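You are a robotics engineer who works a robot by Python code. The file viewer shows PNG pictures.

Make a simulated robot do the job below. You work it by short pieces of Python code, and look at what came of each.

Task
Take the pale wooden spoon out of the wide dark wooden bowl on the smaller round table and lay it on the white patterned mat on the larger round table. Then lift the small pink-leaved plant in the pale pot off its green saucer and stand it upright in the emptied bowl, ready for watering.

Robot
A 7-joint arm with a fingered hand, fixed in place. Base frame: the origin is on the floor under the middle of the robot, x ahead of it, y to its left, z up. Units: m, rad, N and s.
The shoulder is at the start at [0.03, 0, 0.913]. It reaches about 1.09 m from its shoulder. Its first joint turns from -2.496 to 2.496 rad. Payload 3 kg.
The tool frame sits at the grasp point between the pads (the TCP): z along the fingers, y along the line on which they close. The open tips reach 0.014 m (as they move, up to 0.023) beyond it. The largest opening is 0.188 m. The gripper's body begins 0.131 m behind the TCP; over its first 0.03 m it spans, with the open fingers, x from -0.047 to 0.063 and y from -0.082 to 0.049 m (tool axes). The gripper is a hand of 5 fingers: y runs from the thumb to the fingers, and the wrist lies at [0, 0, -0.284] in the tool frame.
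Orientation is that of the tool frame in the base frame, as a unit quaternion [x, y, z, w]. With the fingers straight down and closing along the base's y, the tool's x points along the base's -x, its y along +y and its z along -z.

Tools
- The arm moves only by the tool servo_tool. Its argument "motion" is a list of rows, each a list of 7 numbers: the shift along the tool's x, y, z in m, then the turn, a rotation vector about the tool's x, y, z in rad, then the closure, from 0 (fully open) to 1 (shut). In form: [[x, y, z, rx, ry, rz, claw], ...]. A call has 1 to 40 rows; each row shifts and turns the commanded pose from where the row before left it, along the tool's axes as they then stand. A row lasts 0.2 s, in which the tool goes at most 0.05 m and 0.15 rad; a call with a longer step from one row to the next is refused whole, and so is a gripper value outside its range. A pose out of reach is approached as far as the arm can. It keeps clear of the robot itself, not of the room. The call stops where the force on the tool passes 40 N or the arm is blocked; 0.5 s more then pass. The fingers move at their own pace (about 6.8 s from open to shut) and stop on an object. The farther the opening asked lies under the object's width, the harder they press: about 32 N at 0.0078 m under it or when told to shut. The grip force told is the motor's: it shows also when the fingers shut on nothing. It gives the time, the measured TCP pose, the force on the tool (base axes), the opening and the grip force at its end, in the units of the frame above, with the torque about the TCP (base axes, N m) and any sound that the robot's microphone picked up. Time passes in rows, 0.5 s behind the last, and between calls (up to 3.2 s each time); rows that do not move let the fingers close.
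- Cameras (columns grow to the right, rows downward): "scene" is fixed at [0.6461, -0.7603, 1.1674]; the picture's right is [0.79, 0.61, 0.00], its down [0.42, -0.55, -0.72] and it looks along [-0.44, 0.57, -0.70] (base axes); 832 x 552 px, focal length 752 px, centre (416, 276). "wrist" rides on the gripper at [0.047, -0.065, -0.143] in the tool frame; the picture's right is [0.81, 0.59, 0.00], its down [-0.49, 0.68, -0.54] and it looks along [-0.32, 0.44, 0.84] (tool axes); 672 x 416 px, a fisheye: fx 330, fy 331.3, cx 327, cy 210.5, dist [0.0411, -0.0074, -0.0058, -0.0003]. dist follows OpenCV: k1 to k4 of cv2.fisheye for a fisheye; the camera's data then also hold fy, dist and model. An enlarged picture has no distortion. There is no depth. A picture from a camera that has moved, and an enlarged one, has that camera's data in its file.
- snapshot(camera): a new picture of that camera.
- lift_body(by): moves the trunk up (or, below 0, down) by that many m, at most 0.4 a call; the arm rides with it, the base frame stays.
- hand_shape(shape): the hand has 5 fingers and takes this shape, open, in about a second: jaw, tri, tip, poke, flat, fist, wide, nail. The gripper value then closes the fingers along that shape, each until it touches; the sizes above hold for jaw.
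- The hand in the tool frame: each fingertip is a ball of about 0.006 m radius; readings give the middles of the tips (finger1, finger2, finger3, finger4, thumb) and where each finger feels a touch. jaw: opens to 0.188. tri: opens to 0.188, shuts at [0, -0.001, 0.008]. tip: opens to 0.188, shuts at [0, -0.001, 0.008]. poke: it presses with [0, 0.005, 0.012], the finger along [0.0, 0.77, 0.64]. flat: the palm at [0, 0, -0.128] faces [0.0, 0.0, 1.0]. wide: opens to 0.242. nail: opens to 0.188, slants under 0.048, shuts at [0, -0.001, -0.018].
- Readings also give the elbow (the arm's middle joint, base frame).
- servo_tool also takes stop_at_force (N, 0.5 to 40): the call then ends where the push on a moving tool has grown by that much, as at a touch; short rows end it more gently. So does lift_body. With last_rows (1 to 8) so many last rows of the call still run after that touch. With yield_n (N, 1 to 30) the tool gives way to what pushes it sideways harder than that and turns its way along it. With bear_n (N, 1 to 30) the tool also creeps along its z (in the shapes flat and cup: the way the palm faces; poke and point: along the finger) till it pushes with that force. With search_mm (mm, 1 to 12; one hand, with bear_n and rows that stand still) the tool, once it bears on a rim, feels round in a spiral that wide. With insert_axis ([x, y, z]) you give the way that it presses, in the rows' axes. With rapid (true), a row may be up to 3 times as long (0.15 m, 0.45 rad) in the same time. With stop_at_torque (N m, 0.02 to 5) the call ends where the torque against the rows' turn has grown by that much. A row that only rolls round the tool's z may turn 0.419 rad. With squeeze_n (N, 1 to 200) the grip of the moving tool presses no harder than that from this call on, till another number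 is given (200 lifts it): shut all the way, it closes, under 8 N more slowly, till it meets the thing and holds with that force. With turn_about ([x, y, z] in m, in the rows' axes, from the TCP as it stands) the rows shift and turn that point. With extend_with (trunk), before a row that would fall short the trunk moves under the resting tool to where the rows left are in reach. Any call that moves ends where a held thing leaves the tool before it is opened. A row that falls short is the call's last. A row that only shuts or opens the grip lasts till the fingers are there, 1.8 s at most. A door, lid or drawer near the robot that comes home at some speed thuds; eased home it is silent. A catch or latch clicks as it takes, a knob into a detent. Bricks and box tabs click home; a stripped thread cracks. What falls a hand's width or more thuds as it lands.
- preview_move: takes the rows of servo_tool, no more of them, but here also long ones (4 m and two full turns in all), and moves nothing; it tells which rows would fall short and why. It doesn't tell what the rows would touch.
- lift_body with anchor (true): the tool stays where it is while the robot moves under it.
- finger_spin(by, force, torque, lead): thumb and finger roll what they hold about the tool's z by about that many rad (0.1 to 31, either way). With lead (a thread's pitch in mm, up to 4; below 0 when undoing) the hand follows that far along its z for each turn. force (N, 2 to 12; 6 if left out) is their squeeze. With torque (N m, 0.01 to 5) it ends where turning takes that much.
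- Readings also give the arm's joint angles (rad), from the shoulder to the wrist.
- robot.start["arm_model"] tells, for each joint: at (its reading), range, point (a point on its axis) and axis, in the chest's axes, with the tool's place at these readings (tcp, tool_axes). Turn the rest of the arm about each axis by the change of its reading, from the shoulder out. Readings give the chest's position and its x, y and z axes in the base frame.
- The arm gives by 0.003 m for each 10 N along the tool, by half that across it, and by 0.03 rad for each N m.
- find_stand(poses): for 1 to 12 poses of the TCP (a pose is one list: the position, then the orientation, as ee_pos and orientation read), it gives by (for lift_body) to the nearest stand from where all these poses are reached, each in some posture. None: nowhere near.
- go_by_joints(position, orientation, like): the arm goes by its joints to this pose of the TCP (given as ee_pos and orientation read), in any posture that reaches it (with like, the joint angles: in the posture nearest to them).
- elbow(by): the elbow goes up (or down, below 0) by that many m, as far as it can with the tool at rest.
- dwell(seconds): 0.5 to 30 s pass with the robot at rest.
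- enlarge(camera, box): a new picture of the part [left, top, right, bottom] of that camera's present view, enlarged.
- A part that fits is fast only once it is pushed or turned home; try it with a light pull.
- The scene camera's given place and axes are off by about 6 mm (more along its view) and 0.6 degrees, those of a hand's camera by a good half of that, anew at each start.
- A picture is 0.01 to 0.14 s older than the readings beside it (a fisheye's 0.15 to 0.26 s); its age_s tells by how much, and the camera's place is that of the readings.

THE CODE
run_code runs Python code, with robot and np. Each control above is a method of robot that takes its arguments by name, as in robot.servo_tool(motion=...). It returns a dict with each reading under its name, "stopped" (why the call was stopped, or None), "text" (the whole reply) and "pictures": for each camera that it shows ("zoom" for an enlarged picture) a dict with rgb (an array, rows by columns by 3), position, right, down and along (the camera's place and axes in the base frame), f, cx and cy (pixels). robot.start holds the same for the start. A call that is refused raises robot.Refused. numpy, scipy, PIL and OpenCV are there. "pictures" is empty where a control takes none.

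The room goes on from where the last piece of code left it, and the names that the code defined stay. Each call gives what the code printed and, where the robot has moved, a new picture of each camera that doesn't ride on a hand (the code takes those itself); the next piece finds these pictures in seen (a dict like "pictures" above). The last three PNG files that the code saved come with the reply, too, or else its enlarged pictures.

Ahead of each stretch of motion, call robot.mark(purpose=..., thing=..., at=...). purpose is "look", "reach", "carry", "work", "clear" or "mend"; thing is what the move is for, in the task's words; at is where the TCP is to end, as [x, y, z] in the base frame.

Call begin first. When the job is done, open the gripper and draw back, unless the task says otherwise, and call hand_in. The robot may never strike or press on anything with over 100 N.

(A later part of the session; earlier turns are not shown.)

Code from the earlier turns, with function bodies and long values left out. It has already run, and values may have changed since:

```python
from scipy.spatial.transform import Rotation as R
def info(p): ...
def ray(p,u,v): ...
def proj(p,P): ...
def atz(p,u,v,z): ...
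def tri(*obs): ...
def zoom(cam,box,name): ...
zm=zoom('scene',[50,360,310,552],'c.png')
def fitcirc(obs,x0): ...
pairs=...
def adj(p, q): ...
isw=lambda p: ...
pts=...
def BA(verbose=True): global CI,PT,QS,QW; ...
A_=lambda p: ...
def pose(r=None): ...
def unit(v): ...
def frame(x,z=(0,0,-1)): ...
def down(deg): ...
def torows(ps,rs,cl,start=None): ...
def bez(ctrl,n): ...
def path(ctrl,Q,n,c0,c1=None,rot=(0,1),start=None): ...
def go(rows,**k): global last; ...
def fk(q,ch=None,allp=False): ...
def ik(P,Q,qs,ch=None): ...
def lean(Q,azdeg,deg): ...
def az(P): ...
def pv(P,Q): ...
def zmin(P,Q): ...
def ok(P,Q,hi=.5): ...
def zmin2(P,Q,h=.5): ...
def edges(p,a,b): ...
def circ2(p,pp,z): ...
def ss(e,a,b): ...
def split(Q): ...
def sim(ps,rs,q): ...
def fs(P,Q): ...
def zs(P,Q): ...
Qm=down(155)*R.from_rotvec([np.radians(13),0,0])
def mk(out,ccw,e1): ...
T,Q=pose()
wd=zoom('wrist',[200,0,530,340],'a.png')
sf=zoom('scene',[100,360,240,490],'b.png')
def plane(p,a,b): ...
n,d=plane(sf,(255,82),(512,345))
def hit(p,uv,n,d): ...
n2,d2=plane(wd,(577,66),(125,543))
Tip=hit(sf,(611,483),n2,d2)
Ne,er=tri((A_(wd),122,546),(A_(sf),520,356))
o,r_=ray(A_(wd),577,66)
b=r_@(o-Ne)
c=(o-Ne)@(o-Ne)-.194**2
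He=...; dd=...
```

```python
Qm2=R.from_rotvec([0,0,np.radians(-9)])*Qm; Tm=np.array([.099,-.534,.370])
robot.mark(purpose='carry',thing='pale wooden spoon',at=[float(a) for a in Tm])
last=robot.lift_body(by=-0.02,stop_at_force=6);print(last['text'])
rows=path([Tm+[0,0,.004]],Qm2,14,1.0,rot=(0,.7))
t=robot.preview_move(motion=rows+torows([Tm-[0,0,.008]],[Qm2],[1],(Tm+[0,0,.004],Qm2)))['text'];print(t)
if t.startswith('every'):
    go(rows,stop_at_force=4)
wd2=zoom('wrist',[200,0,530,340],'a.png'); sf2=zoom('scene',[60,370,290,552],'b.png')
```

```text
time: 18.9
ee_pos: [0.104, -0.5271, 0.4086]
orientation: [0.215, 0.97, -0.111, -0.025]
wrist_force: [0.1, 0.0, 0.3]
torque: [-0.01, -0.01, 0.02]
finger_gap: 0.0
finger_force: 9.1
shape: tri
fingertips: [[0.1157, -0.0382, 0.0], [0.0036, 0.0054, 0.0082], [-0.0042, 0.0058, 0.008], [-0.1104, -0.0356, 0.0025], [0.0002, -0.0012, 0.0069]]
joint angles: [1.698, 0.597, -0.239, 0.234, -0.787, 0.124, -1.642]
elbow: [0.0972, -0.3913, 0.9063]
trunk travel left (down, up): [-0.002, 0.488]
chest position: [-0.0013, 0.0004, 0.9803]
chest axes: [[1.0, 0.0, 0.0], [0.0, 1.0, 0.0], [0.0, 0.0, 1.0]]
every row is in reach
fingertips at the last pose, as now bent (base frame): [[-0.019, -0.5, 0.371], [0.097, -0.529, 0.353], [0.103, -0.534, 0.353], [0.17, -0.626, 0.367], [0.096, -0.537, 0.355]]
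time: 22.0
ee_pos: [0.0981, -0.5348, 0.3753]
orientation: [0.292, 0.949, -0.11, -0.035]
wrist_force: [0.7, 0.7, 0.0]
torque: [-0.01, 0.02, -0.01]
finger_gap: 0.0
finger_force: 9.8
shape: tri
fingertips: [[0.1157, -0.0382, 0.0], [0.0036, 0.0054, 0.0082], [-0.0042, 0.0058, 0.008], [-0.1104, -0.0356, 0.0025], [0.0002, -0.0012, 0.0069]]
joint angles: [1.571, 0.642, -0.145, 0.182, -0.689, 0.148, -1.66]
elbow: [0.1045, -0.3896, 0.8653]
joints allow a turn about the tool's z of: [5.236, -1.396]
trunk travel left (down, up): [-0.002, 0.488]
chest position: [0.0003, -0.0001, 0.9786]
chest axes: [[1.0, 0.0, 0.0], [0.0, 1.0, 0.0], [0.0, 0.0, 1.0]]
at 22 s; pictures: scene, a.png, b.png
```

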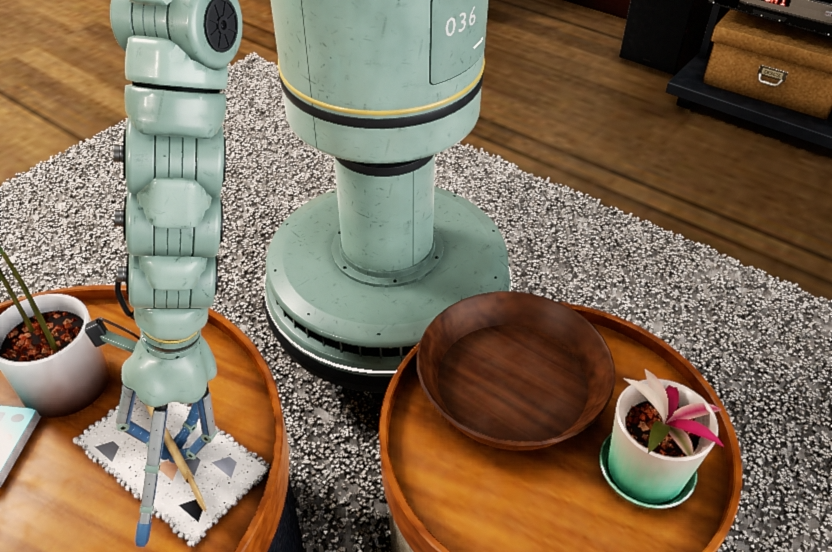

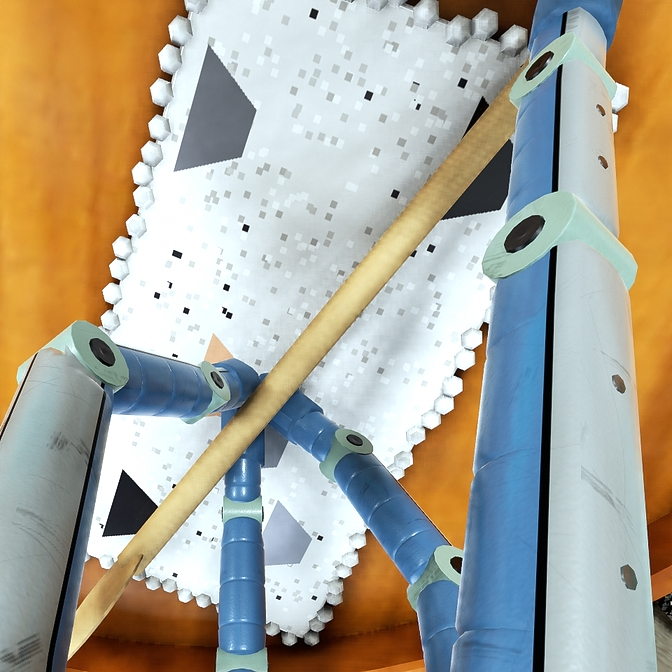

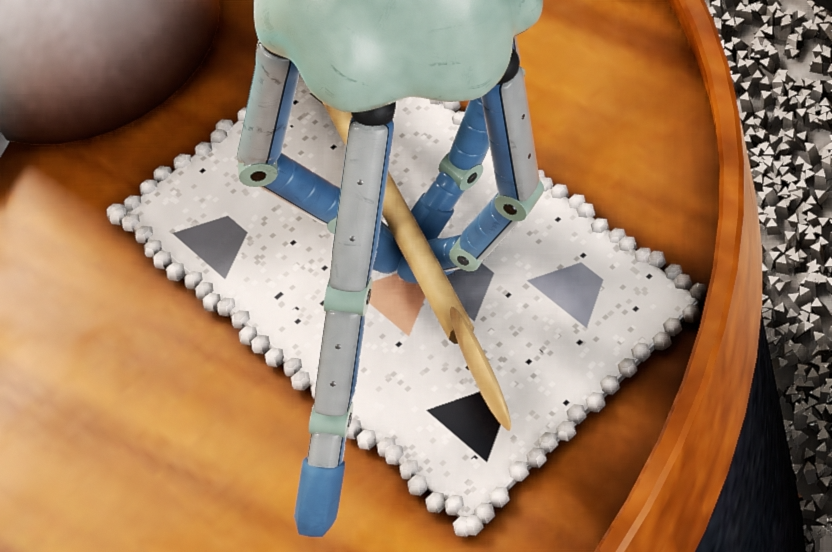

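```python
T,Q=pose()
go(path([Tm+[0,0,.0005]],Q,3,1.0),stop_at_force=3)
robot.mark(purpose='clear',thing='pale wooden spoon',at=[float(a) for a in Tm+[0,0,.002]])
T,Q=pose()
go(path([T+[0,0,.002]],Q,10,1.0,.82))
wd2=zoom('wrist',[200,0,530,340],'a.png'); sf2=zoom('scene',[60,370,290,552],'b.png')
```

```text
time: 22.8
ee_pos: [0.0986, -0.5336, 0.3699]
orientation: [0.292, 0.949, -0.11, -0.035]
wrist_force: [0.0, 0.5, 2.9]
torque: [0.07, -0.01, 0.02]
finger_gap: 0.0
finger_force: 9.0
shape: tri
fingertips: [[0.1157, -0.0382, 0.0], [0.0036, 0.0054, 0.0082], [-0.0042, 0.0058, 0.008], [-0.1104, -0.0356, 0.0025], [0.0002, -0.0012, 0.0069]]
joint angles: [1.567, 0.648, -0.145, 0.176, -0.693, 0.15, -1.66]
elbow: [0.1072, -0.3892, 0.8596]
joints allow a turn about the tool's z of: [5.236, -1.396]
trunk travel left (down, up): [-0.002, 0.488]
chest position: [0.0003, -0.0, 0.9786]
chest axes: [[1.0, 0.0, 0.0], [0.0, 1.0, -0.0001], [0.0, 0.0001, 1.0]]
time: 25.5
ee_pos: [0.0989, -0.5338, 0.3721]
orientation: [0.292, 0.949, -0.11, -0.035]
wrist_force: [-0.1, 0.3, 0.3]
torque: [-0.01, -0.06, 0.01]
finger_gap: 0.0339
finger_force: 0.0
shape: tri
fingertips: [[0.1381, -0.045, -0.0187], [0.013, 0.0177, 0.0066], [-0.0132, 0.0182, 0.0075], [-0.1349, -0.0436, -0.0146], [0.0007, -0.023, 0.0073]]
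touch: [-, -, [-0.0097, 0.0201, 0.0142], -, -]
joint angles: [1.566, 0.646, -0.143, 0.18, -0.695, 0.148, -1.656]
elbow: [0.1061, -0.3919, 0.8632]
joints allow a turn about the tool's z of: [5.236, -1.396]
trunk travel left (down, up): [-0.002, 0.488]
chest position: [0.0003, -0.0001, 0.9786]
chest axes: [[1.0, 0.0, 0.0], [0.0, 1.0, 0.0], [0.0, 0.0, 1.0]]
at 26 s; pictures: scene, a.png, b.png
```

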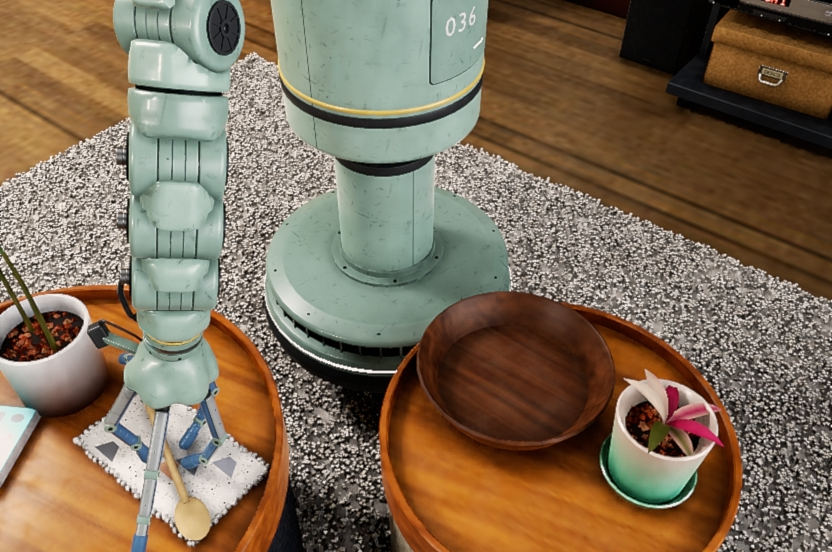

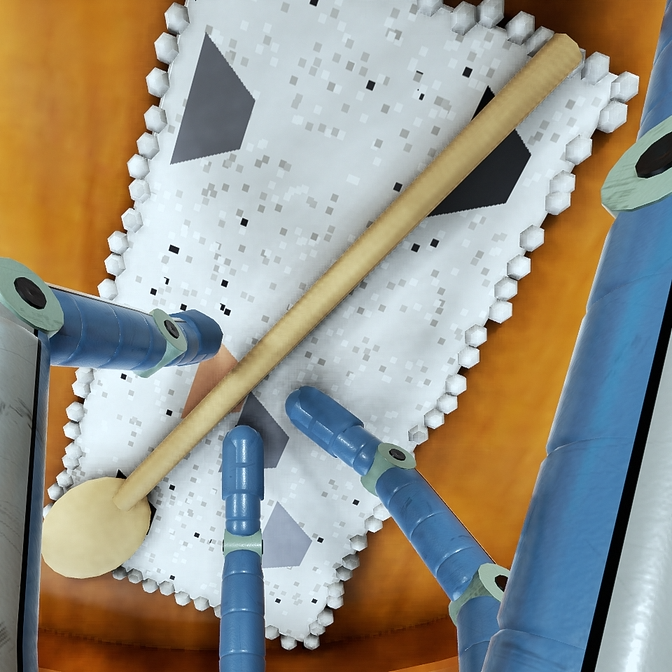

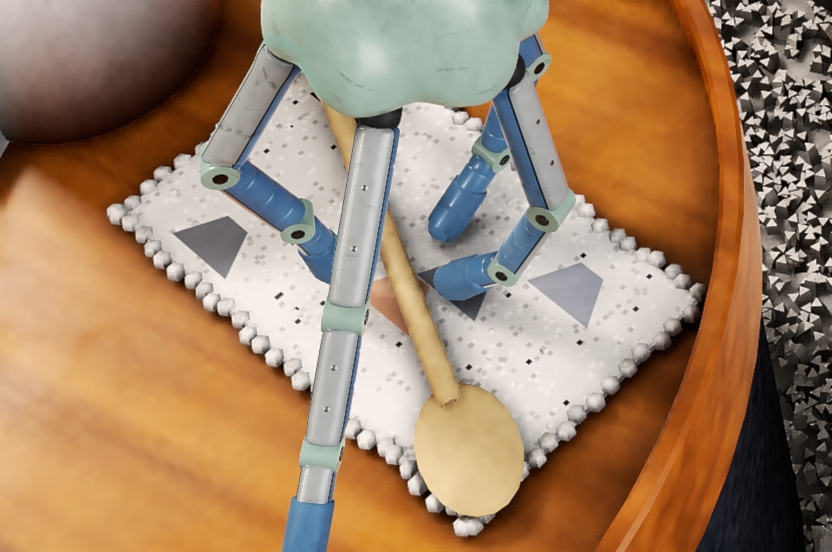

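```python
T,Q=pose()
up=T+[0.002,0.004,.07]
Qp=lean(down(152),-17,3); Cp=np.array([.5606,-.1645,.394]); Tp=Cp-Qp.apply([0,0,.008]); hovp=Tp+[0,0,.105]
r1=path([up],Q,6,.82)
r2=path([up+[.01,.005,.06],[.40,-.46,.55],hovp+[-.03,-.07,.04],hovp],Qp,26,0.0,rot=(.05,.8),start=(up,Q))
t=robot.preview_move(motion=r1+r2+torows([Tp-[0,0,.006],Tp+[0,0,.08],Tp+[-.21,.014,.08],Tp+[-.21,.014,-.003]],[Qp]*4,[0]*4,(hovp,Qp)))['text'];print(t,np.abs(np.array(r2)).max(0))
if t.startswith('every'):
    robot.mark(purpose='clear',thing='pale wooden spoon',at=[float(a) for a in up])
    go(r1)
    robot.mark(purpose='reach',thing='small pink-leaved plant in the pale pot',at=[float(a) for a in Tp])
    go(path([up+[.01,.005,.06],[.40,-.46,.55],hovp+[-.03,-.07,.04],hovp],Qp,26,0.0,rot=(.05,.8)))
    last=robot.hand_shape(shape='jaw');print(last['text'])
    w3=robot.snapshot(camera='wrist')['pictures']['wrist']
    we=zoom('wrist',[170,10,490,330],'a.png'); sg=zoom('scene',[60,370,290,552],'b.png')
```

```text
every row is in reach
fingertips at the last pose, as now bent (base frame): [[0.205, -0.124, 0.409], [0.346, -0.127, 0.391], [0.369, -0.139, 0.392], [0.446, -0.251, 0.42], [0.338, -0.17, 0.391]] [0.0162 0.0335 0.0123 0.0187 0.005  0.0078 0.    ]
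time: 27.2
ee_pos: [0.1005, -0.5293, 0.4412]
orientation: [0.291, 0.95, -0.111, -0.036]
wrist_force: [0.1, 0.1, -0.2]
torque: [0.01, 0.02, -0.02]
finger_gap: 0.0345
finger_force: 0.0
shape: tri
fingertips: [[0.1381, -0.045, -0.0187], [0.013, 0.0177, 0.0066], [-0.0132, 0.0182, 0.0075], [-0.1349, -0.0436, -0.0146], [0.0007, -0.023, 0.0073]]
joint angles: [1.527, 0.552, -0.147, 0.269, -0.67, 0.115, -1.585]
elbow: [0.1185, -0.3975, 0.9405]
joints allow a turn about the tool's z of: [5.585, -1.396]
trunk travel left (down, up): [-0.002, 0.488]
chest position: [0.0003, -0.0001, 0.9786]
chest axes: [[1.0, 0.0, 0.0], [0.0, 1.0, 0.0], [0.0, 0.0, 1.0]]
time: 32.7
ee_pos: [0.5589, -0.1649, 0.5086]
orientation: [0.241, 0.97, 0.0, 0.027]
wrist_force: [0.9, -0.1, 0.3]
torque: [0.02, 0.0, -0.02]
finger_gap: 0.1873
finger_force: 0.1
shape: tri
fingertips: [[0.1381, -0.045, -0.0187], [0.0594, 0.0803, 0.0083], [-0.0598, 0.082, 0.0072], [-0.1349, -0.0436, -0.0146], [0.0003, -0.1001, 0.0082]]
joint angles: [0.749, 0.531, -0.319, 0.194, -0.03, 0.243, -1.173]
elbow: [0.414, -0.1466, 0.9867]
joints allow a turn about the tool's z of: [4.712, -1.92]
trunk travel left (down, up): [-0.002, 0.488]
chest position: [0.0005, -0.0005, 0.978]
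chest axes: [[1.0, 0.0, 0.0], [0.0, 1.0, 0.0], [0.0, 0.0, 1.0]]
time: 33.6
ee_pos: [0.5587, -0.1652, 0.5088]
orientation: [0.241, 0.97, 0.0, 0.027]
wrist_force: [0.8, -0.1, 0.3]
torque: [-0.01, -0.02, 0.01]
finger_gap: 0.1879
finger_force: 0.1
shape: jaw
fingertips: [[0.0959, -0.031, 0.0078], [0.0594, 0.0803, 0.0083], [-0.0598, 0.082, 0.0072], [-0.0949, -0.031, 0.0082], [0.0003, -0.1001, 0.0082]]
joint angles: [0.75, 0.531, -0.321, 0.194, -0.028, 0.243, -1.175]
elbow: [0.4172, -0.1485, 0.9876]
trunk travel left (down, up): [-0.002, 0.488]
chest position: [0.0005, -0.0005, 0.978]
chest axes: [[1.0, 0.0, 0.0], [0.0, 1.0, 0.0], [0.0, 0.0, 1.0]]
at 34 s; pictures: scene, a.png, b.png
```

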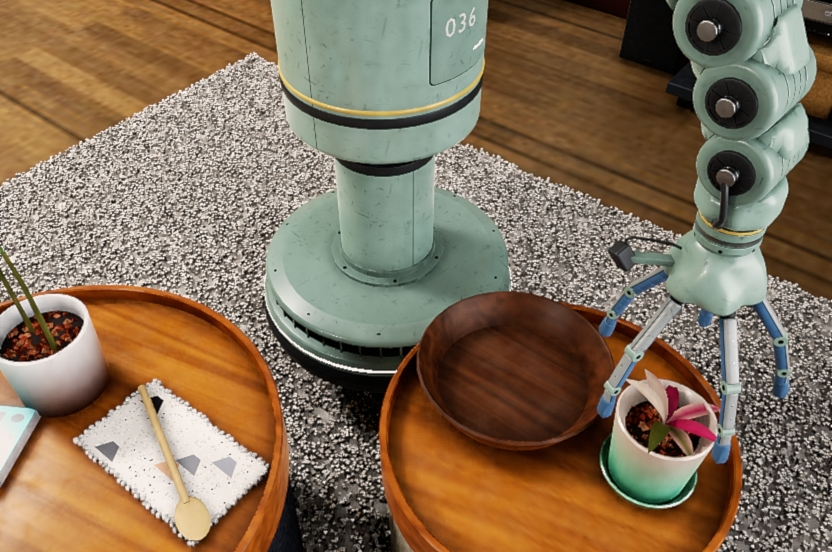

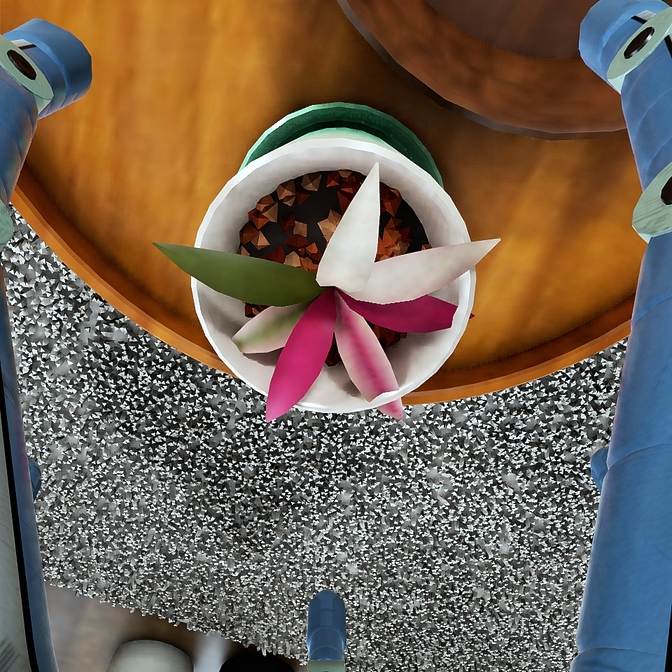

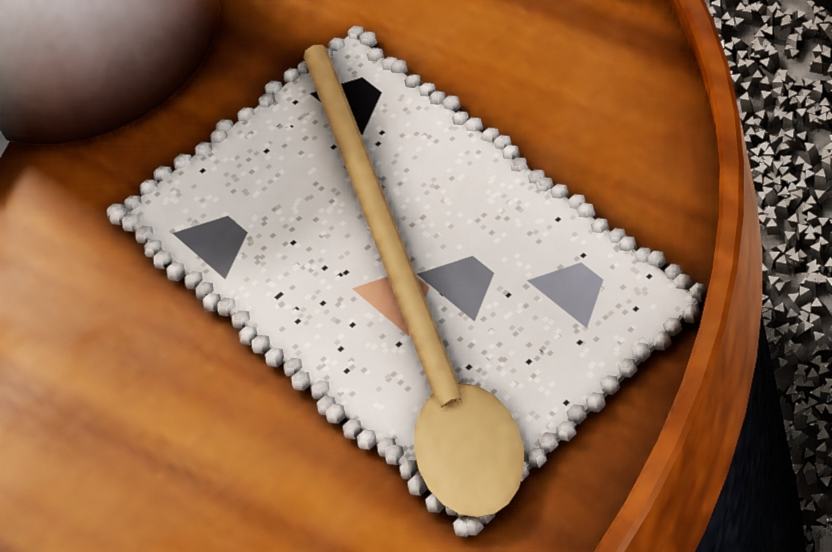

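```python
rim=[(191,275),(208,211),(250,164),(325,138),(400,155),(452,203),(475,280),(455,350),(400,398),(335,413),(250,386),(205,335)]
c,r_=circ2(we,rim,.4276);print(c,r_)
for nm,uv,z in[('green',(152,244),.4435),('mag',(268,423),.433),('pink',(402,420),.428),('w2',(501,239),.436),('w1',(378,161),.469),('dm',(474,315),.425)]:
    X=atz(A_(we),*uv,z)[:2]-c;print(nm,round(np.degrees(np.arctan2(X[1],X[0]))),round(np.linalg.norm(X),3))
T,Q=pose();ft=Q.apply(np.array(last['fingertips']));print(np.degrees(np.arctan2(ft[:,1],ft[:,0])))
if np.linalg.norm(c-Cp[:2])<.006:
    Cp=np.array([*c,.393]);Tp=Cp-Qp.apply([0,0,.008])
    robot.mark(purpose='reach',thing='small pink-leaved plant in the pale pot',at=[float(a) for a in Tp])
    go(path([Tp],Qp,12,.14))
    wf=zoom('wrist',[130,20,530,400],'a.png'); sh=zoom('scene',[560,340,780,540],'b.png')
```

```text
[ 0.5604 -0.1652] 0.058335117103327776
green -85 0.071
mag 0 0.068
pink 54 0.07
w2 138 0.068
w1 -168 0.06
dm 107 0.061
[ 170.0304   98.3181   25.8927  -45.8988 -117.8115]
time: 36.5
ee_pos: [0.5598, -0.1643, 0.4012]
orientation: [0.241, 0.97, 0.0, 0.027]
wrist_force: [-0.3, 0.3, -0.4]
torque: [-0.01, -0.01, -0.01]
finger_gap: 0.1603
finger_force: 0.1
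shape: jaw
fingertips: [[0.0831, -0.027, 0.008], [0.0511, 0.0699, 0.0073], [-0.0507, 0.0705, 0.008], [-0.0835, -0.0271, 0.0077], [0.0005, -0.0868, 0.0077]]
joint angles: [0.508, 0.648, -0.127, 0.112, -0.138, 0.239, -1.253]
elbow: [0.4175, -0.1372, 0.8805]
joints allow a turn about the tool's z of: [4.538, -1.745]
trunk travel left (down, up): [-0.002, 0.488]
chest position: [0.0001, -0.0003, 0.9796]
chest axes: [[1.0, 0.0, 0.0], [0.0, 1.0, -0.0001], [0.0, 0.0001, 1.0]]
at 36 s; pictures: scene, a.png, b.png
```

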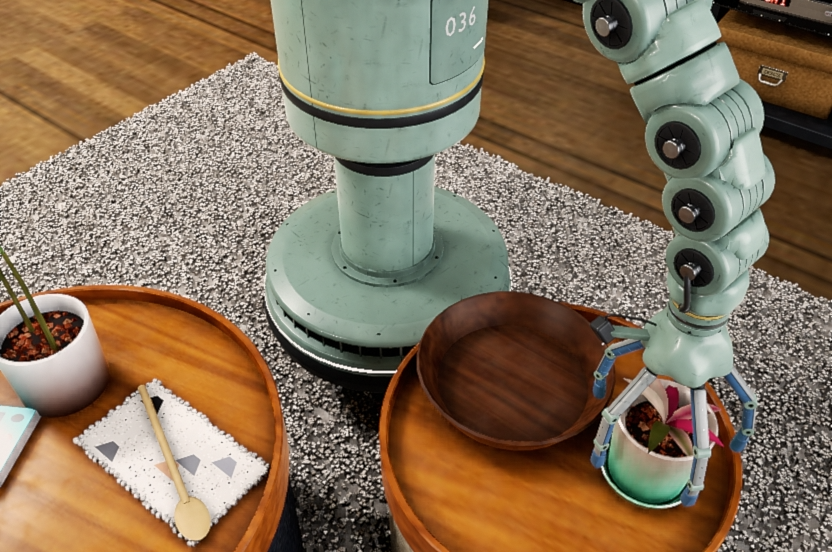

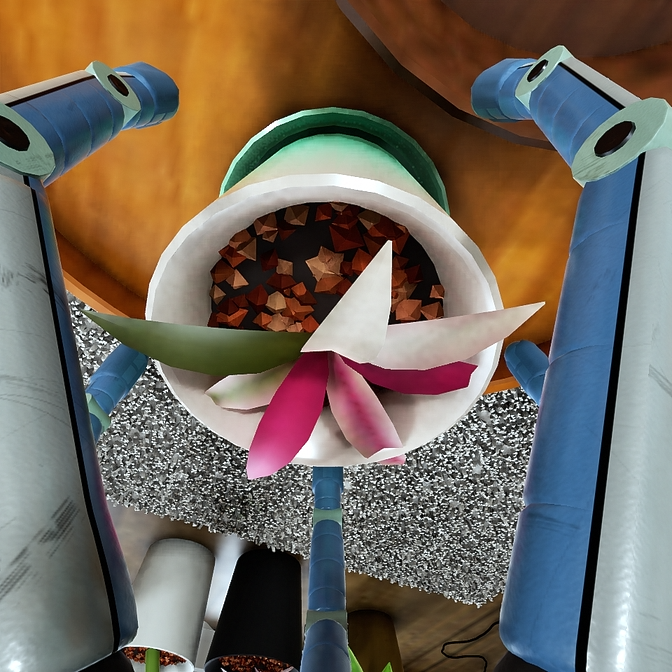

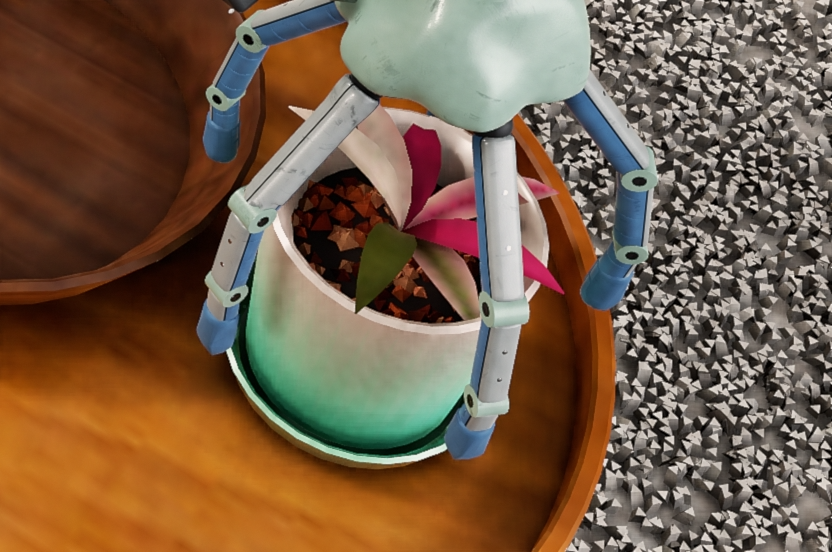

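```python
go([[0,0,0,0,0,0,.55]]+[[0,0,0,0,0,0,.55]]*3,squeeze_n=24)
wf=zoom('wrist',[130,20,530,400],'a.png'); sh=zoom('scene',[560,340,780,540],'b.png')
```

```text
time: 38.8
ee_pos: [0.5597, -0.1638, 0.4001]
orientation: [0.241, 0.97, -0.001, 0.026]
wrist_force: [-1.1, -0.1, -0.4]
mean force: [-0.63, -0.06, -0.16]
torque: [0.04, 0.05, -0.02]
finger_gap: 0.0989
finger_force: 24.4
shape: jaw
fingertips: [[0.0519, -0.0176, 0.0065], [0.0333, 0.0447, 0.0062], [-0.0341, 0.0467, 0.0066], [-0.0551, -0.018, 0.0068], [-0.0001, -0.0548, 0.0077]]
touch: [[0.0495, -0.0165, 0.0066], [0.0314, 0.0429, 0.0071], [-0.0333, 0.0445, 0.0067], [-0.0519, -0.0164, 0.0068], [0.0, -0.0523, 0.0068]]
joint angles: [0.508, 0.649, -0.127, 0.11, -0.14, 0.239, -1.253]
elbow: [0.4154, -0.1383, 0.8774]
joints allow a turn about the tool's z of: [4.538, -1.745]
trunk travel left (down, up): [-0.002, 0.488]
chest position: [0.0002, -0.0004, 0.9796]
chest axes: [[1.0, 0.0, -0.0001], [0.0, 1.0, 0.0], [0.0001, 0.0, 1.0]]
at 39 s; pictures: scene, a.png, b.png
```

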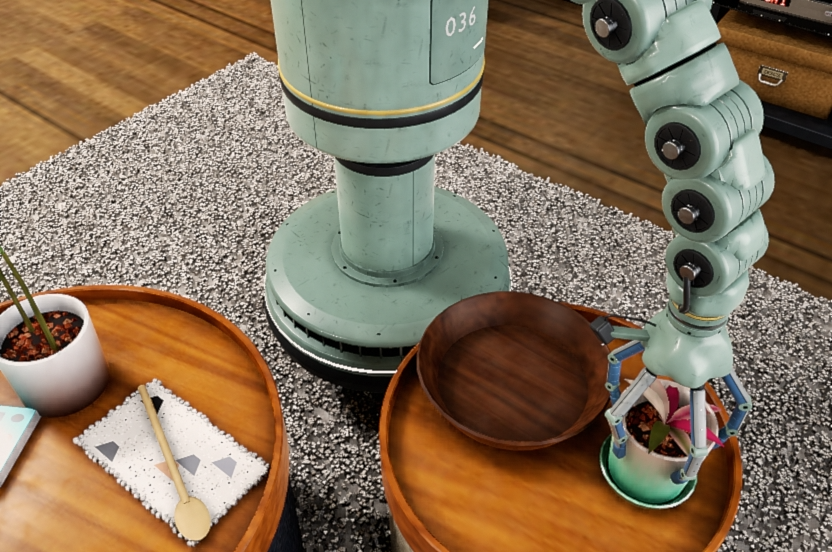

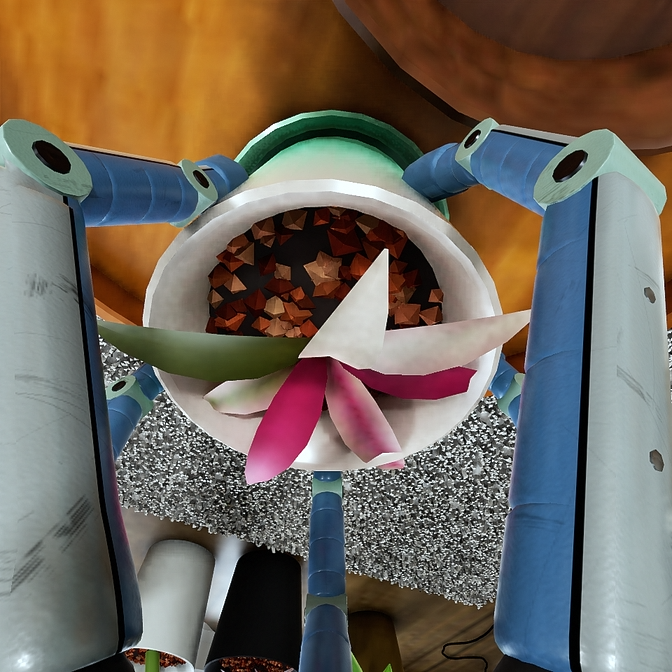

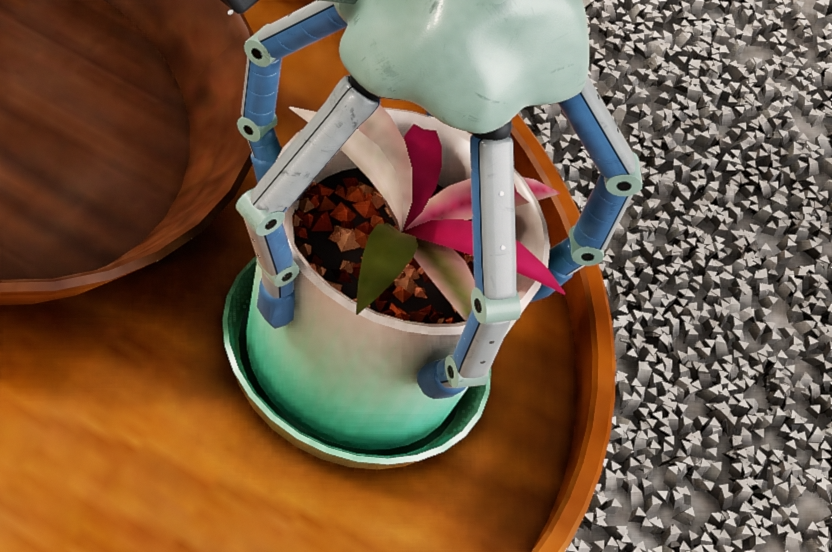

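```python
Tgr,Qgr=pose(); off=Tgr[:2]-c
Tb=np.array([*(np.array([.350,-.151])+off),Tgr[2]+.002])
robot.mark(purpose='carry',thing='small pink-leaved plant in the pale pot',at=[float(a) for a in Tb])
top=Tgr+[0,0,.07]
r2=path([top+[-.02,0,.025],Tb+[.03,0,.10],Tb+[0,0,.075],Tb+[0,0,.025]],Qgr,18,.55,start=(top,Qgr))
print(robot.preview_move(motion=path([top],Qgr,9,.55)+r2+path([Tb-[0,0,.01]],Qgr,4,.55,start=(Tb+[0,0,.025],Qgr)))['text'])
go(path([top],Qgr,9,.55))
wg=zoom('wrist',[130,20,530,400],'a.png'); sh2=zoom('scene',[560,300,800,540],'b.png')
```

```text
every row is in reach
fingertips at the last pose, as now bent (base frame): [[0.297, -0.141, 0.383], [0.342, -0.095, 0.384], [0.402, -0.125, 0.388], [0.39, -0.192, 0.388], [0.325, -0.199, 0.385]]
time: 41.1
ee_pos: [0.5605, -0.1636, 0.4699]
orientation: [0.241, 0.97, 0.0, 0.026]
wrist_force: [-0.2, -0.8, -8.4]
torque: [0.01, 0.02, 0.02]
finger_gap: 0.099
finger_force: 24.0
shape: jaw
fingertips: [[0.0519, -0.0176, 0.0065], [0.0328, 0.045, 0.0082], [-0.0341, 0.0467, 0.0066], [-0.0551, -0.018, 0.0068], [-0.0001, -0.0548, 0.0077]]
touch: [[0.0486, -0.0157, 0.0072], [0.0308, 0.0418, 0.007], [-0.0329, 0.0447, 0.0075], [-0.052, -0.0167, 0.0067], [0.0, -0.0521, 0.0067]]
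joint angles: [0.539, 0.557, -0.168, 0.194, -0.059, 0.216, -1.246]
elbow: [0.4259, -0.138, 0.9519]
joints allow a turn about the tool's z of: [4.712, -1.92]
trunk travel left (down, up): [-0.002, 0.488]
chest position: [0.0004, -0.0005, 0.9796]
chest axes: [[1.0, 0.0, -0.0004], [0.0, 1.0, 0.0001], [0.0004, -0.0001, 1.0]]
at 41 s; pictures: scene, a.png, b.png
```

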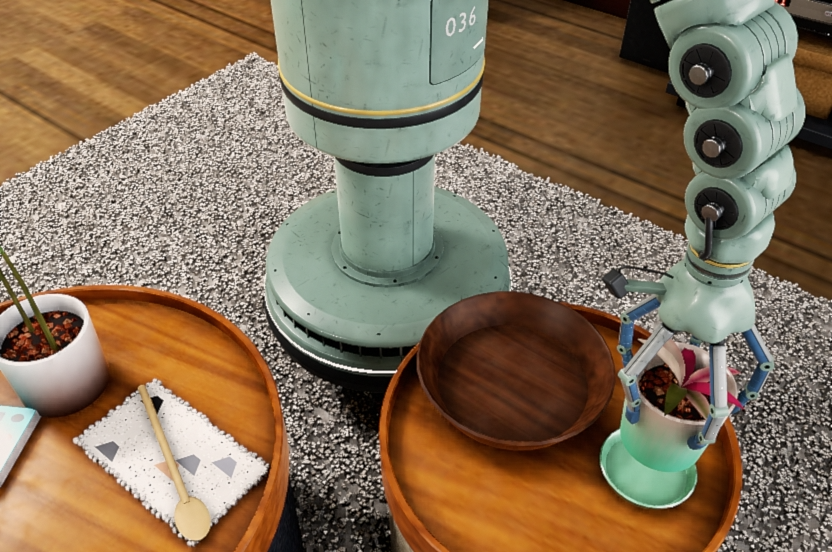

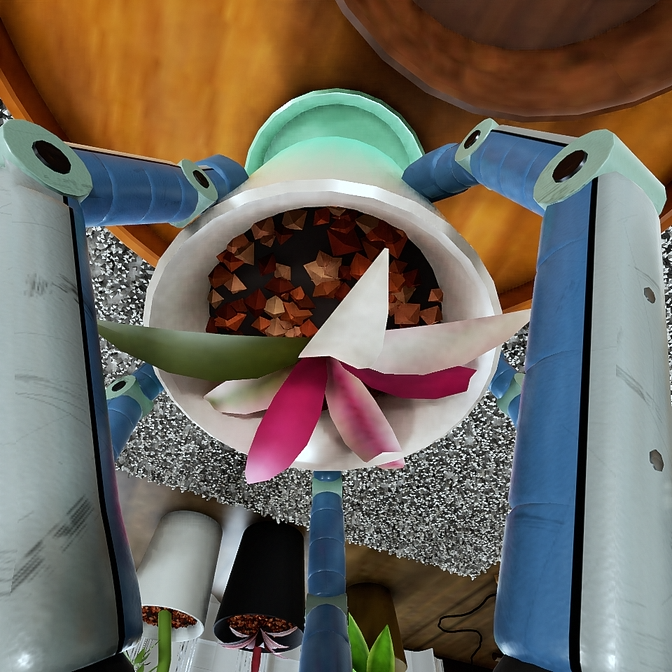

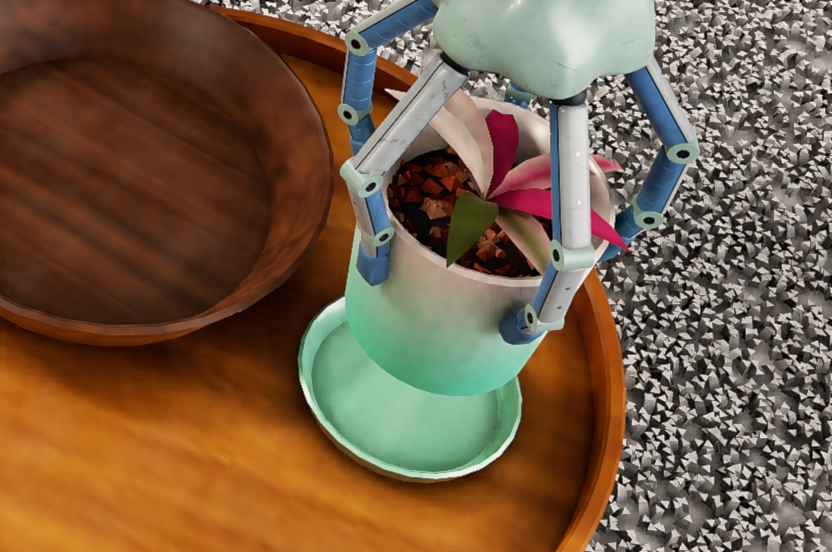

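```python
T,Q=pose()
ctl=[top+[-.02,0,.02],Tb+[.03,0,.10],Tb+[0,0,.075],Tb+[0,0,.018]]
B=bez([T]+ctl,60)[0];m=np.linalg.norm(B[:,:2]-Tb[:2],axis=1)>.045;print('min lift over rim',(B[m,2]-Tgr[2]).min())
rows=path(ctl,Qgr,20,.55)
t=robot.preview_move(motion=rows)['text'];print(t[:60])
if t.startswith('every'):
    r=go(rows)
    if r['stopped'] is None:
        T,Q=pose(); E=Tb-[0,0,.008]
        go(torows(np.linspace(T,E,12)[1:],[Qgr]*11,[.55]*11),stop_at_force=5)
wg=zoom('wrist',[130,20,530,400],'a.png'); sh2=zoom('scene',[400,230,660,470],'b.png')
```

```text
min lift over rim 0.06994280160241123
every row is in reach
fingertips at the last pose, as now be
time: 45.7
ee_pos: [0.3489, -0.1493, 0.4214]
orientation: [0.241, 0.97, -0.004, 0.026]
wrist_force: [0.9, 0.7, -8.7]
torque: [0.03, 0.03, 0.0]
finger_gap: 0.0989
finger_force: 24.0
shape: jaw
fingertips: [[0.0519, -0.0176, 0.0065], [0.0332, 0.0447, 0.0071], [-0.0341, 0.0467, 0.0066], [-0.0551, -0.018, 0.0068], [-0.0001, -0.0548, 0.0077]]
touch: [[0.0492, -0.016, 0.0066], [0.0309, 0.0435, 0.0072], [-0.0329, 0.0454, 0.0072], [-0.052, -0.0168, 0.0071], [-0.0004, -0.0521, 0.0067]]
joint angles: [0.258, 0.511, 0.201, 0.45, -0.002, -0.082, -1.742]
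elbow: [0.3604, -0.1646, 0.9394]
joints allow a turn about the tool's z of: [4.887, -1.92]
trunk travel left (down, up): [-0.002, 0.488]
chest position: [0.0003, -0.0004, 0.9791]
chest axes: [[1.0, 0.0, -0.0002], [0.0, 1.0, 0.0001], [0.0002, -0.0001, 1.0]]
time: 48.0
ee_pos: [0.3482, -0.1504, 0.4036]
orientation: [0.242, 0.97, 0.0, 0.026]
wrist_force: [0.7, -0.5, -7.7]
torque: [0.01, 0.01, 0.05]
finger_gap: 0.0989
finger_force: 24.0
shape: jaw
fingertips: [[0.0519, -0.0176, 0.0065], [0.0326, 0.0455, 0.0075], [-0.0341, 0.0467, 0.0066], [-0.0551, -0.018, 0.0068], [-0.0001, -0.0548, 0.0077]]
touch: [[0.0489, -0.0161, 0.0069], [0.0309, 0.0432, 0.0074], [-0.0328, 0.0453, 0.0073], [-0.0513, -0.0167, 0.0066], [0.0003, -0.0528, 0.0073]]
joint angles: [0.222, 0.532, 0.223, 0.431, -0.148, -0.075, -1.606]
elbow: [0.3569, -0.1636, 0.9229]
joints allow a turn about the tool's z of: [4.538, -1.571]
trunk travel left (down, up): [-0.002, 0.488]
chest position: [0.0003, -0.0005, 0.9791]
chest axes: [[1.0, 0.0, -0.0002], [0.0, 1.0, 0.0001], [0.0002, -0.0001, 1.0]]
stopped in row 9: the force on the tool changed by as much as was asked; the commanded pose now lies on the row's line, as far along as the tool got
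at 48 s; pictures: scene, a.png, b.png
```

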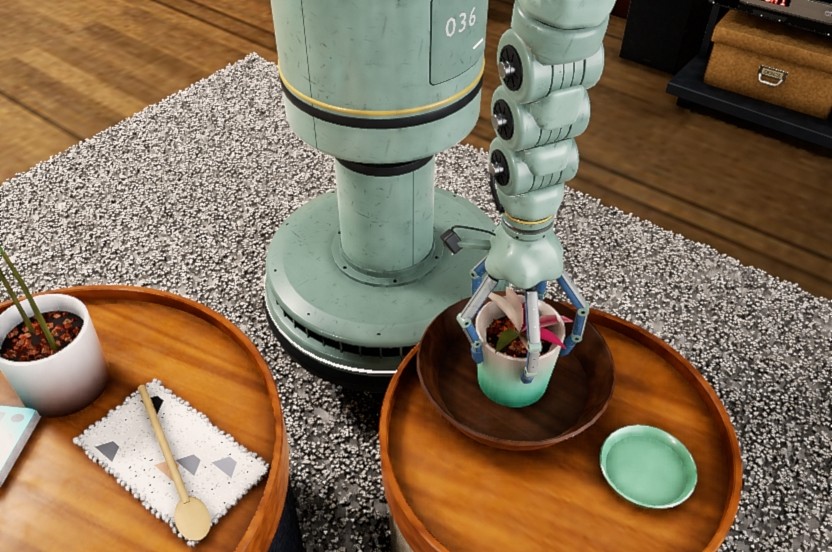

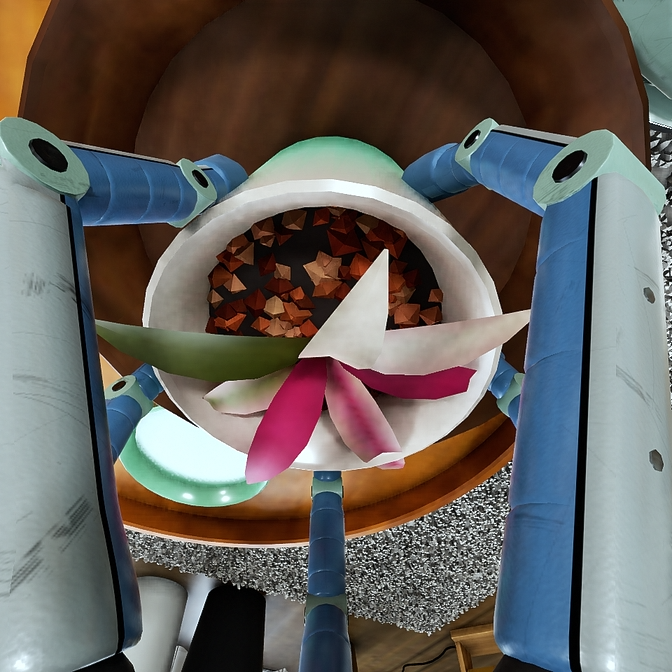

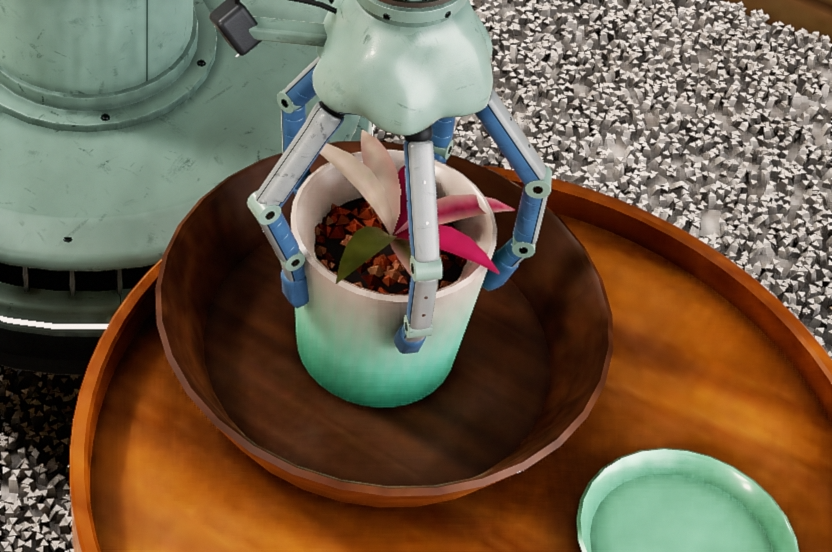

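```python
r=go([[0,0,.001,0,0,0,.55]]*2+[[0,0,0,0,0,0,.55]]*2)
if r['mean force'][2]>-5.5:
    T,Q=pose()
    robot.mark(purpose='clear',thing='small pink-leaved plant in the pale pot',at=[float(a) for a in T+[.02,0,.16]])
    go([[0,0,0,0,0,0,.12]])
wg=zoom('wrist',[130,20,530,400],'a.png'); sh2=zoom('scene',[400,230,660,470],'b.png')
```

```text
time: 49.3
ee_pos: [0.3499, -0.1505, 0.4023]
orientation: [0.242, 0.97, 0.0, 0.025]
wrist_force: [-0.5, 0.0, -1.6]
mean force: [0.0, -0.33, -1.25]
torque: [0.02, 0.01, 0.05]
finger_gap: 0.0989
finger_force: 23.9
shape: jaw
fingertips: [[0.0519, -0.0176, 0.0065], [0.0331, 0.0448, 0.007], [-0.0341, 0.0467, 0.0066], [-0.0551, -0.018, 0.0068], [-0.0001, -0.0548, 0.0077]]
touch: [[0.0495, -0.0163, 0.0068], [0.0314, 0.043, 0.007], [-0.033, 0.044, 0.007], [-0.0521, -0.017, 0.0075], [-0.0007, -0.0527, 0.0073]]
joint angles: [0.223, 0.532, 0.22, 0.429, -0.159, -0.073, -1.59]
elbow: [0.3618, -0.1679, 0.9217]
joints allow a turn about the tool's z of: [4.538, -1.571]
trunk travel left (down, up): [-0.002, 0.488]
chest position: [0.0001, -0.0004, 0.9791]
chest axes: [[1.0, 0.0, 0.0], [0.0, 1.0, 0.0], [0.0, 0.0, 1.0]]
time: 51.5
ee_pos: [0.3494, -0.1503, 0.4023]
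orientation: [0.243, 0.97, 0.001, 0.026]
wrist_force: [0.2, 0.0, 0.9]
mean force: [-0.02, -0.09, -1.03]
torque: [0.0, 0.01, -0.04]
finger_gap: 0.1644
finger_force: 0.0
shape: jaw
fingertips: [[0.0854, -0.0279, 0.0075], [0.0519, 0.0708, 0.0081], [-0.0512, 0.0723, 0.0059], [-0.084, -0.0266, 0.0071], [0.0003, -0.0879, 0.0077]]
joint angles: [0.22, 0.534, 0.222, 0.429, -0.152, -0.075, -1.599]
elbow: [0.3567, -0.1607, 0.9236]
joints allow a turn about the tool's z of: [4.538, -1.571]
trunk travel left (down, up): [-0.002, 0.488]
chest position: [0.0001, -0.0004, 0.9791]
chest axes: [[1.0, 0.0, 0.0], [0.0, 1.0, 0.0], [0.0, 0.0, 1.0]]
at 52 s; pictures: scene, a.png, b.png
```

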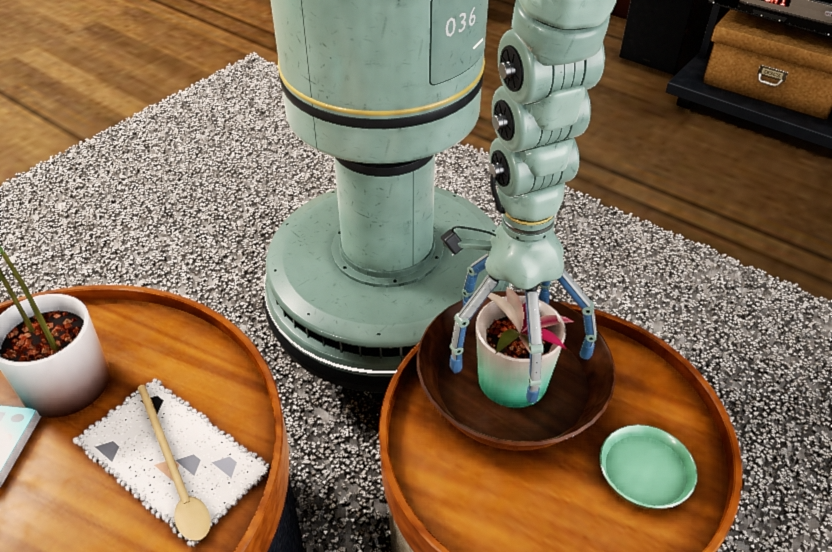

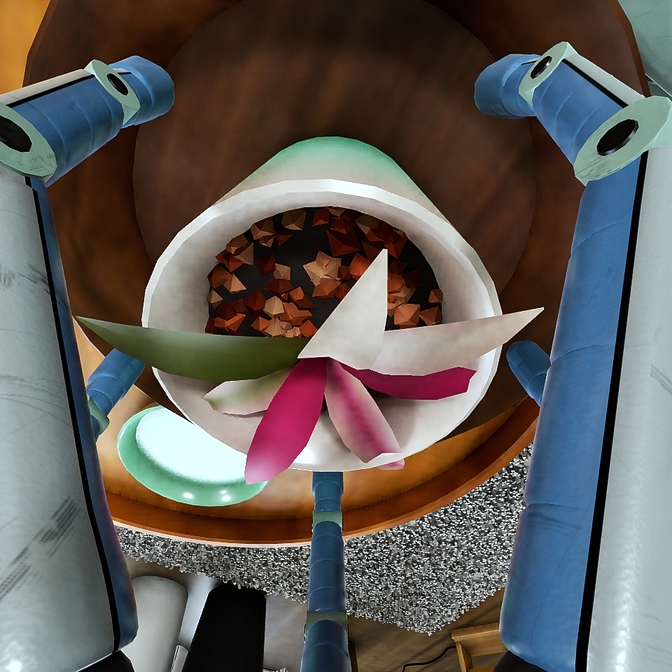

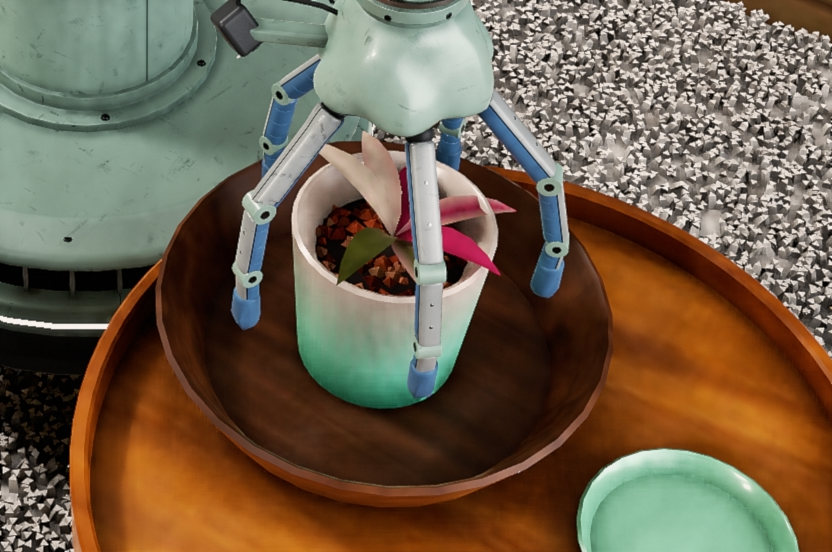

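```python
T,Q=pose(); End=T+[.03,-.005,.19]
rows=path([T+[0,0,.12],T+[0,0,.16],End],Q,13,0.0)
t=robot.preview_move(motion=rows)['text'];print(t[:200])
if t.startswith('every'):
    robot.mark(purpose='clear',thing='small pink-leaved plant in the pale pot',at=[float(a) for a in End])
    go(rows)
wg=zoom('wrist',[130,0,530,300],'a.png'); sh2=zoom('scene',[400,260,720,520],'b.png'); sg=zoom('scene',[0,280,300,552],'c.png')
```

```text
every row is in reach
fingertips at the last pose, as now bent (base frame): [[0.292, -0.14, 0.578], [0.367, -0.068, 0.581], [0.459, -0.116, 0.588], [0.441, -0.218, 0.588], [0.338, -0.233, 0.582]]
time: 54.4
ee_pos: [0.378, -0.1545, 0.5906]
orientation: [0.243, 0.97, 0.001, 0.026]
wrist_force: [1.1, 0.7, 0.0]
torque: [-0.01, -0.02, 0.0]
finger_gap: 0.187
finger_force: 0.1
shape: jaw
fingertips: [[0.0954, -0.0311, 0.0076], [0.0589, 0.0818, 0.0072], [-0.0591, 0.082, 0.0076], [-0.0948, -0.0305, 0.0068], [-0.0001, -0.1009, 0.0079]]
joint angles: [0.424, 0.325, 0.007, 0.529, 0.208, 0.002, -1.724]
elbow: [0.3509, -0.1492, 1.1126]
joints allow a turn about the tool's z of: [6.283, -4.363]
trunk travel left (down, up): [-0.002, 0.488]
chest position: [-0.0, -0.0004, 0.9791]
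chest axes: [[1.0, 0.0, 0.0001], [0.0, 1.0, 0.0], [-0.0001, 0.0, 1.0]]
at 54 s; pictures: scene, a.png, b.png, c.png
```

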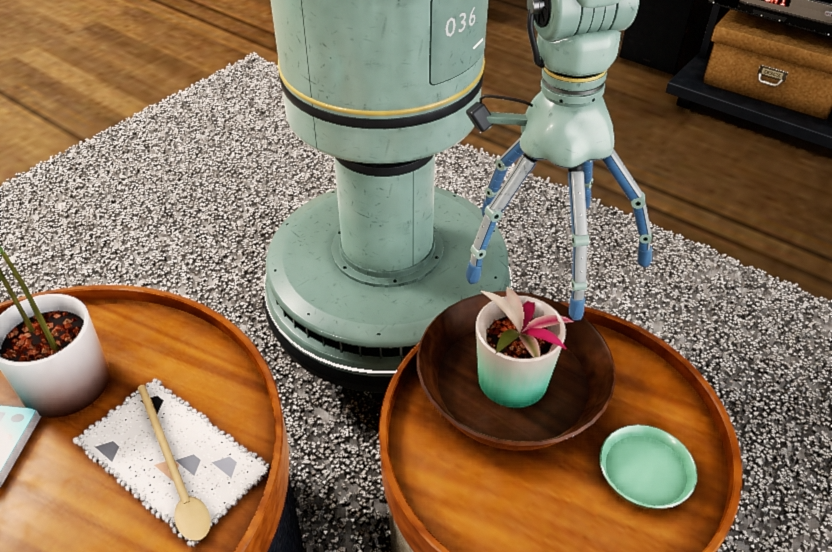

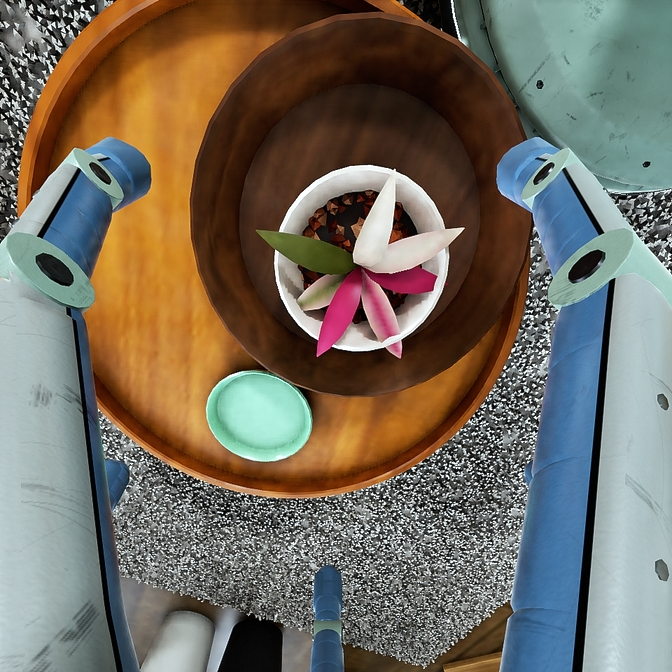

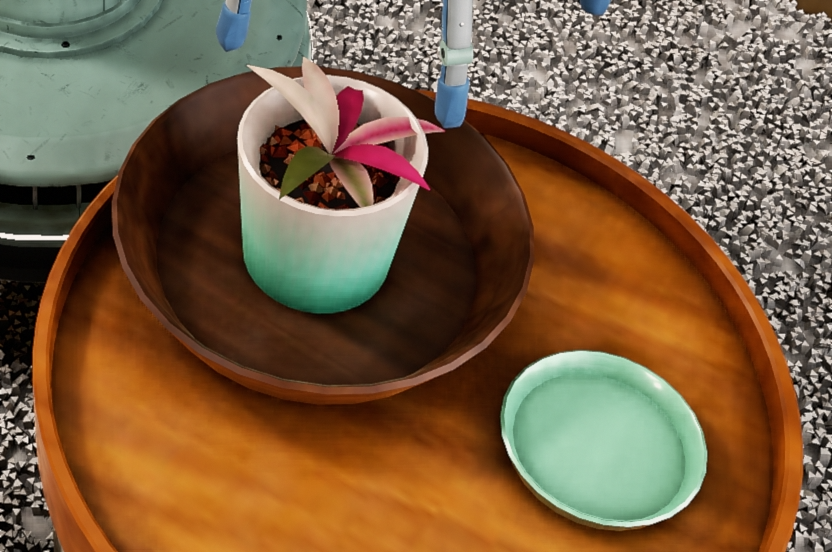

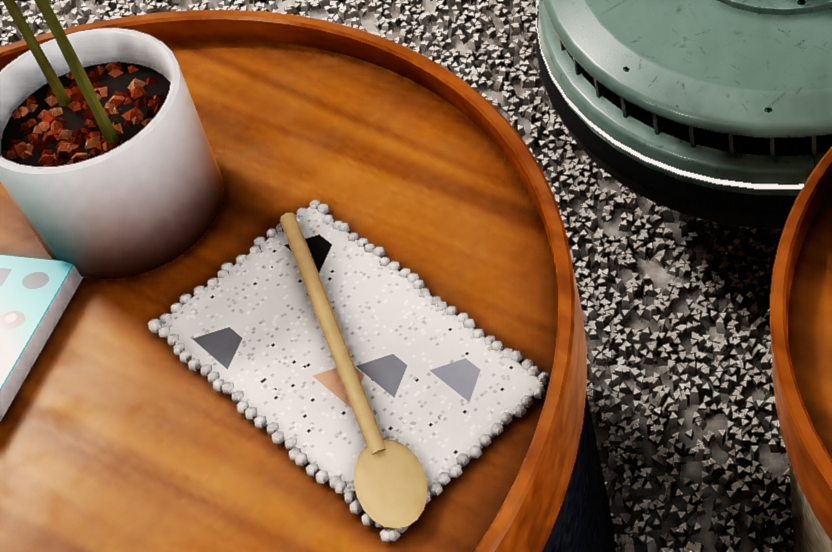

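Request:
hand_in()

```text
Handed in.
```

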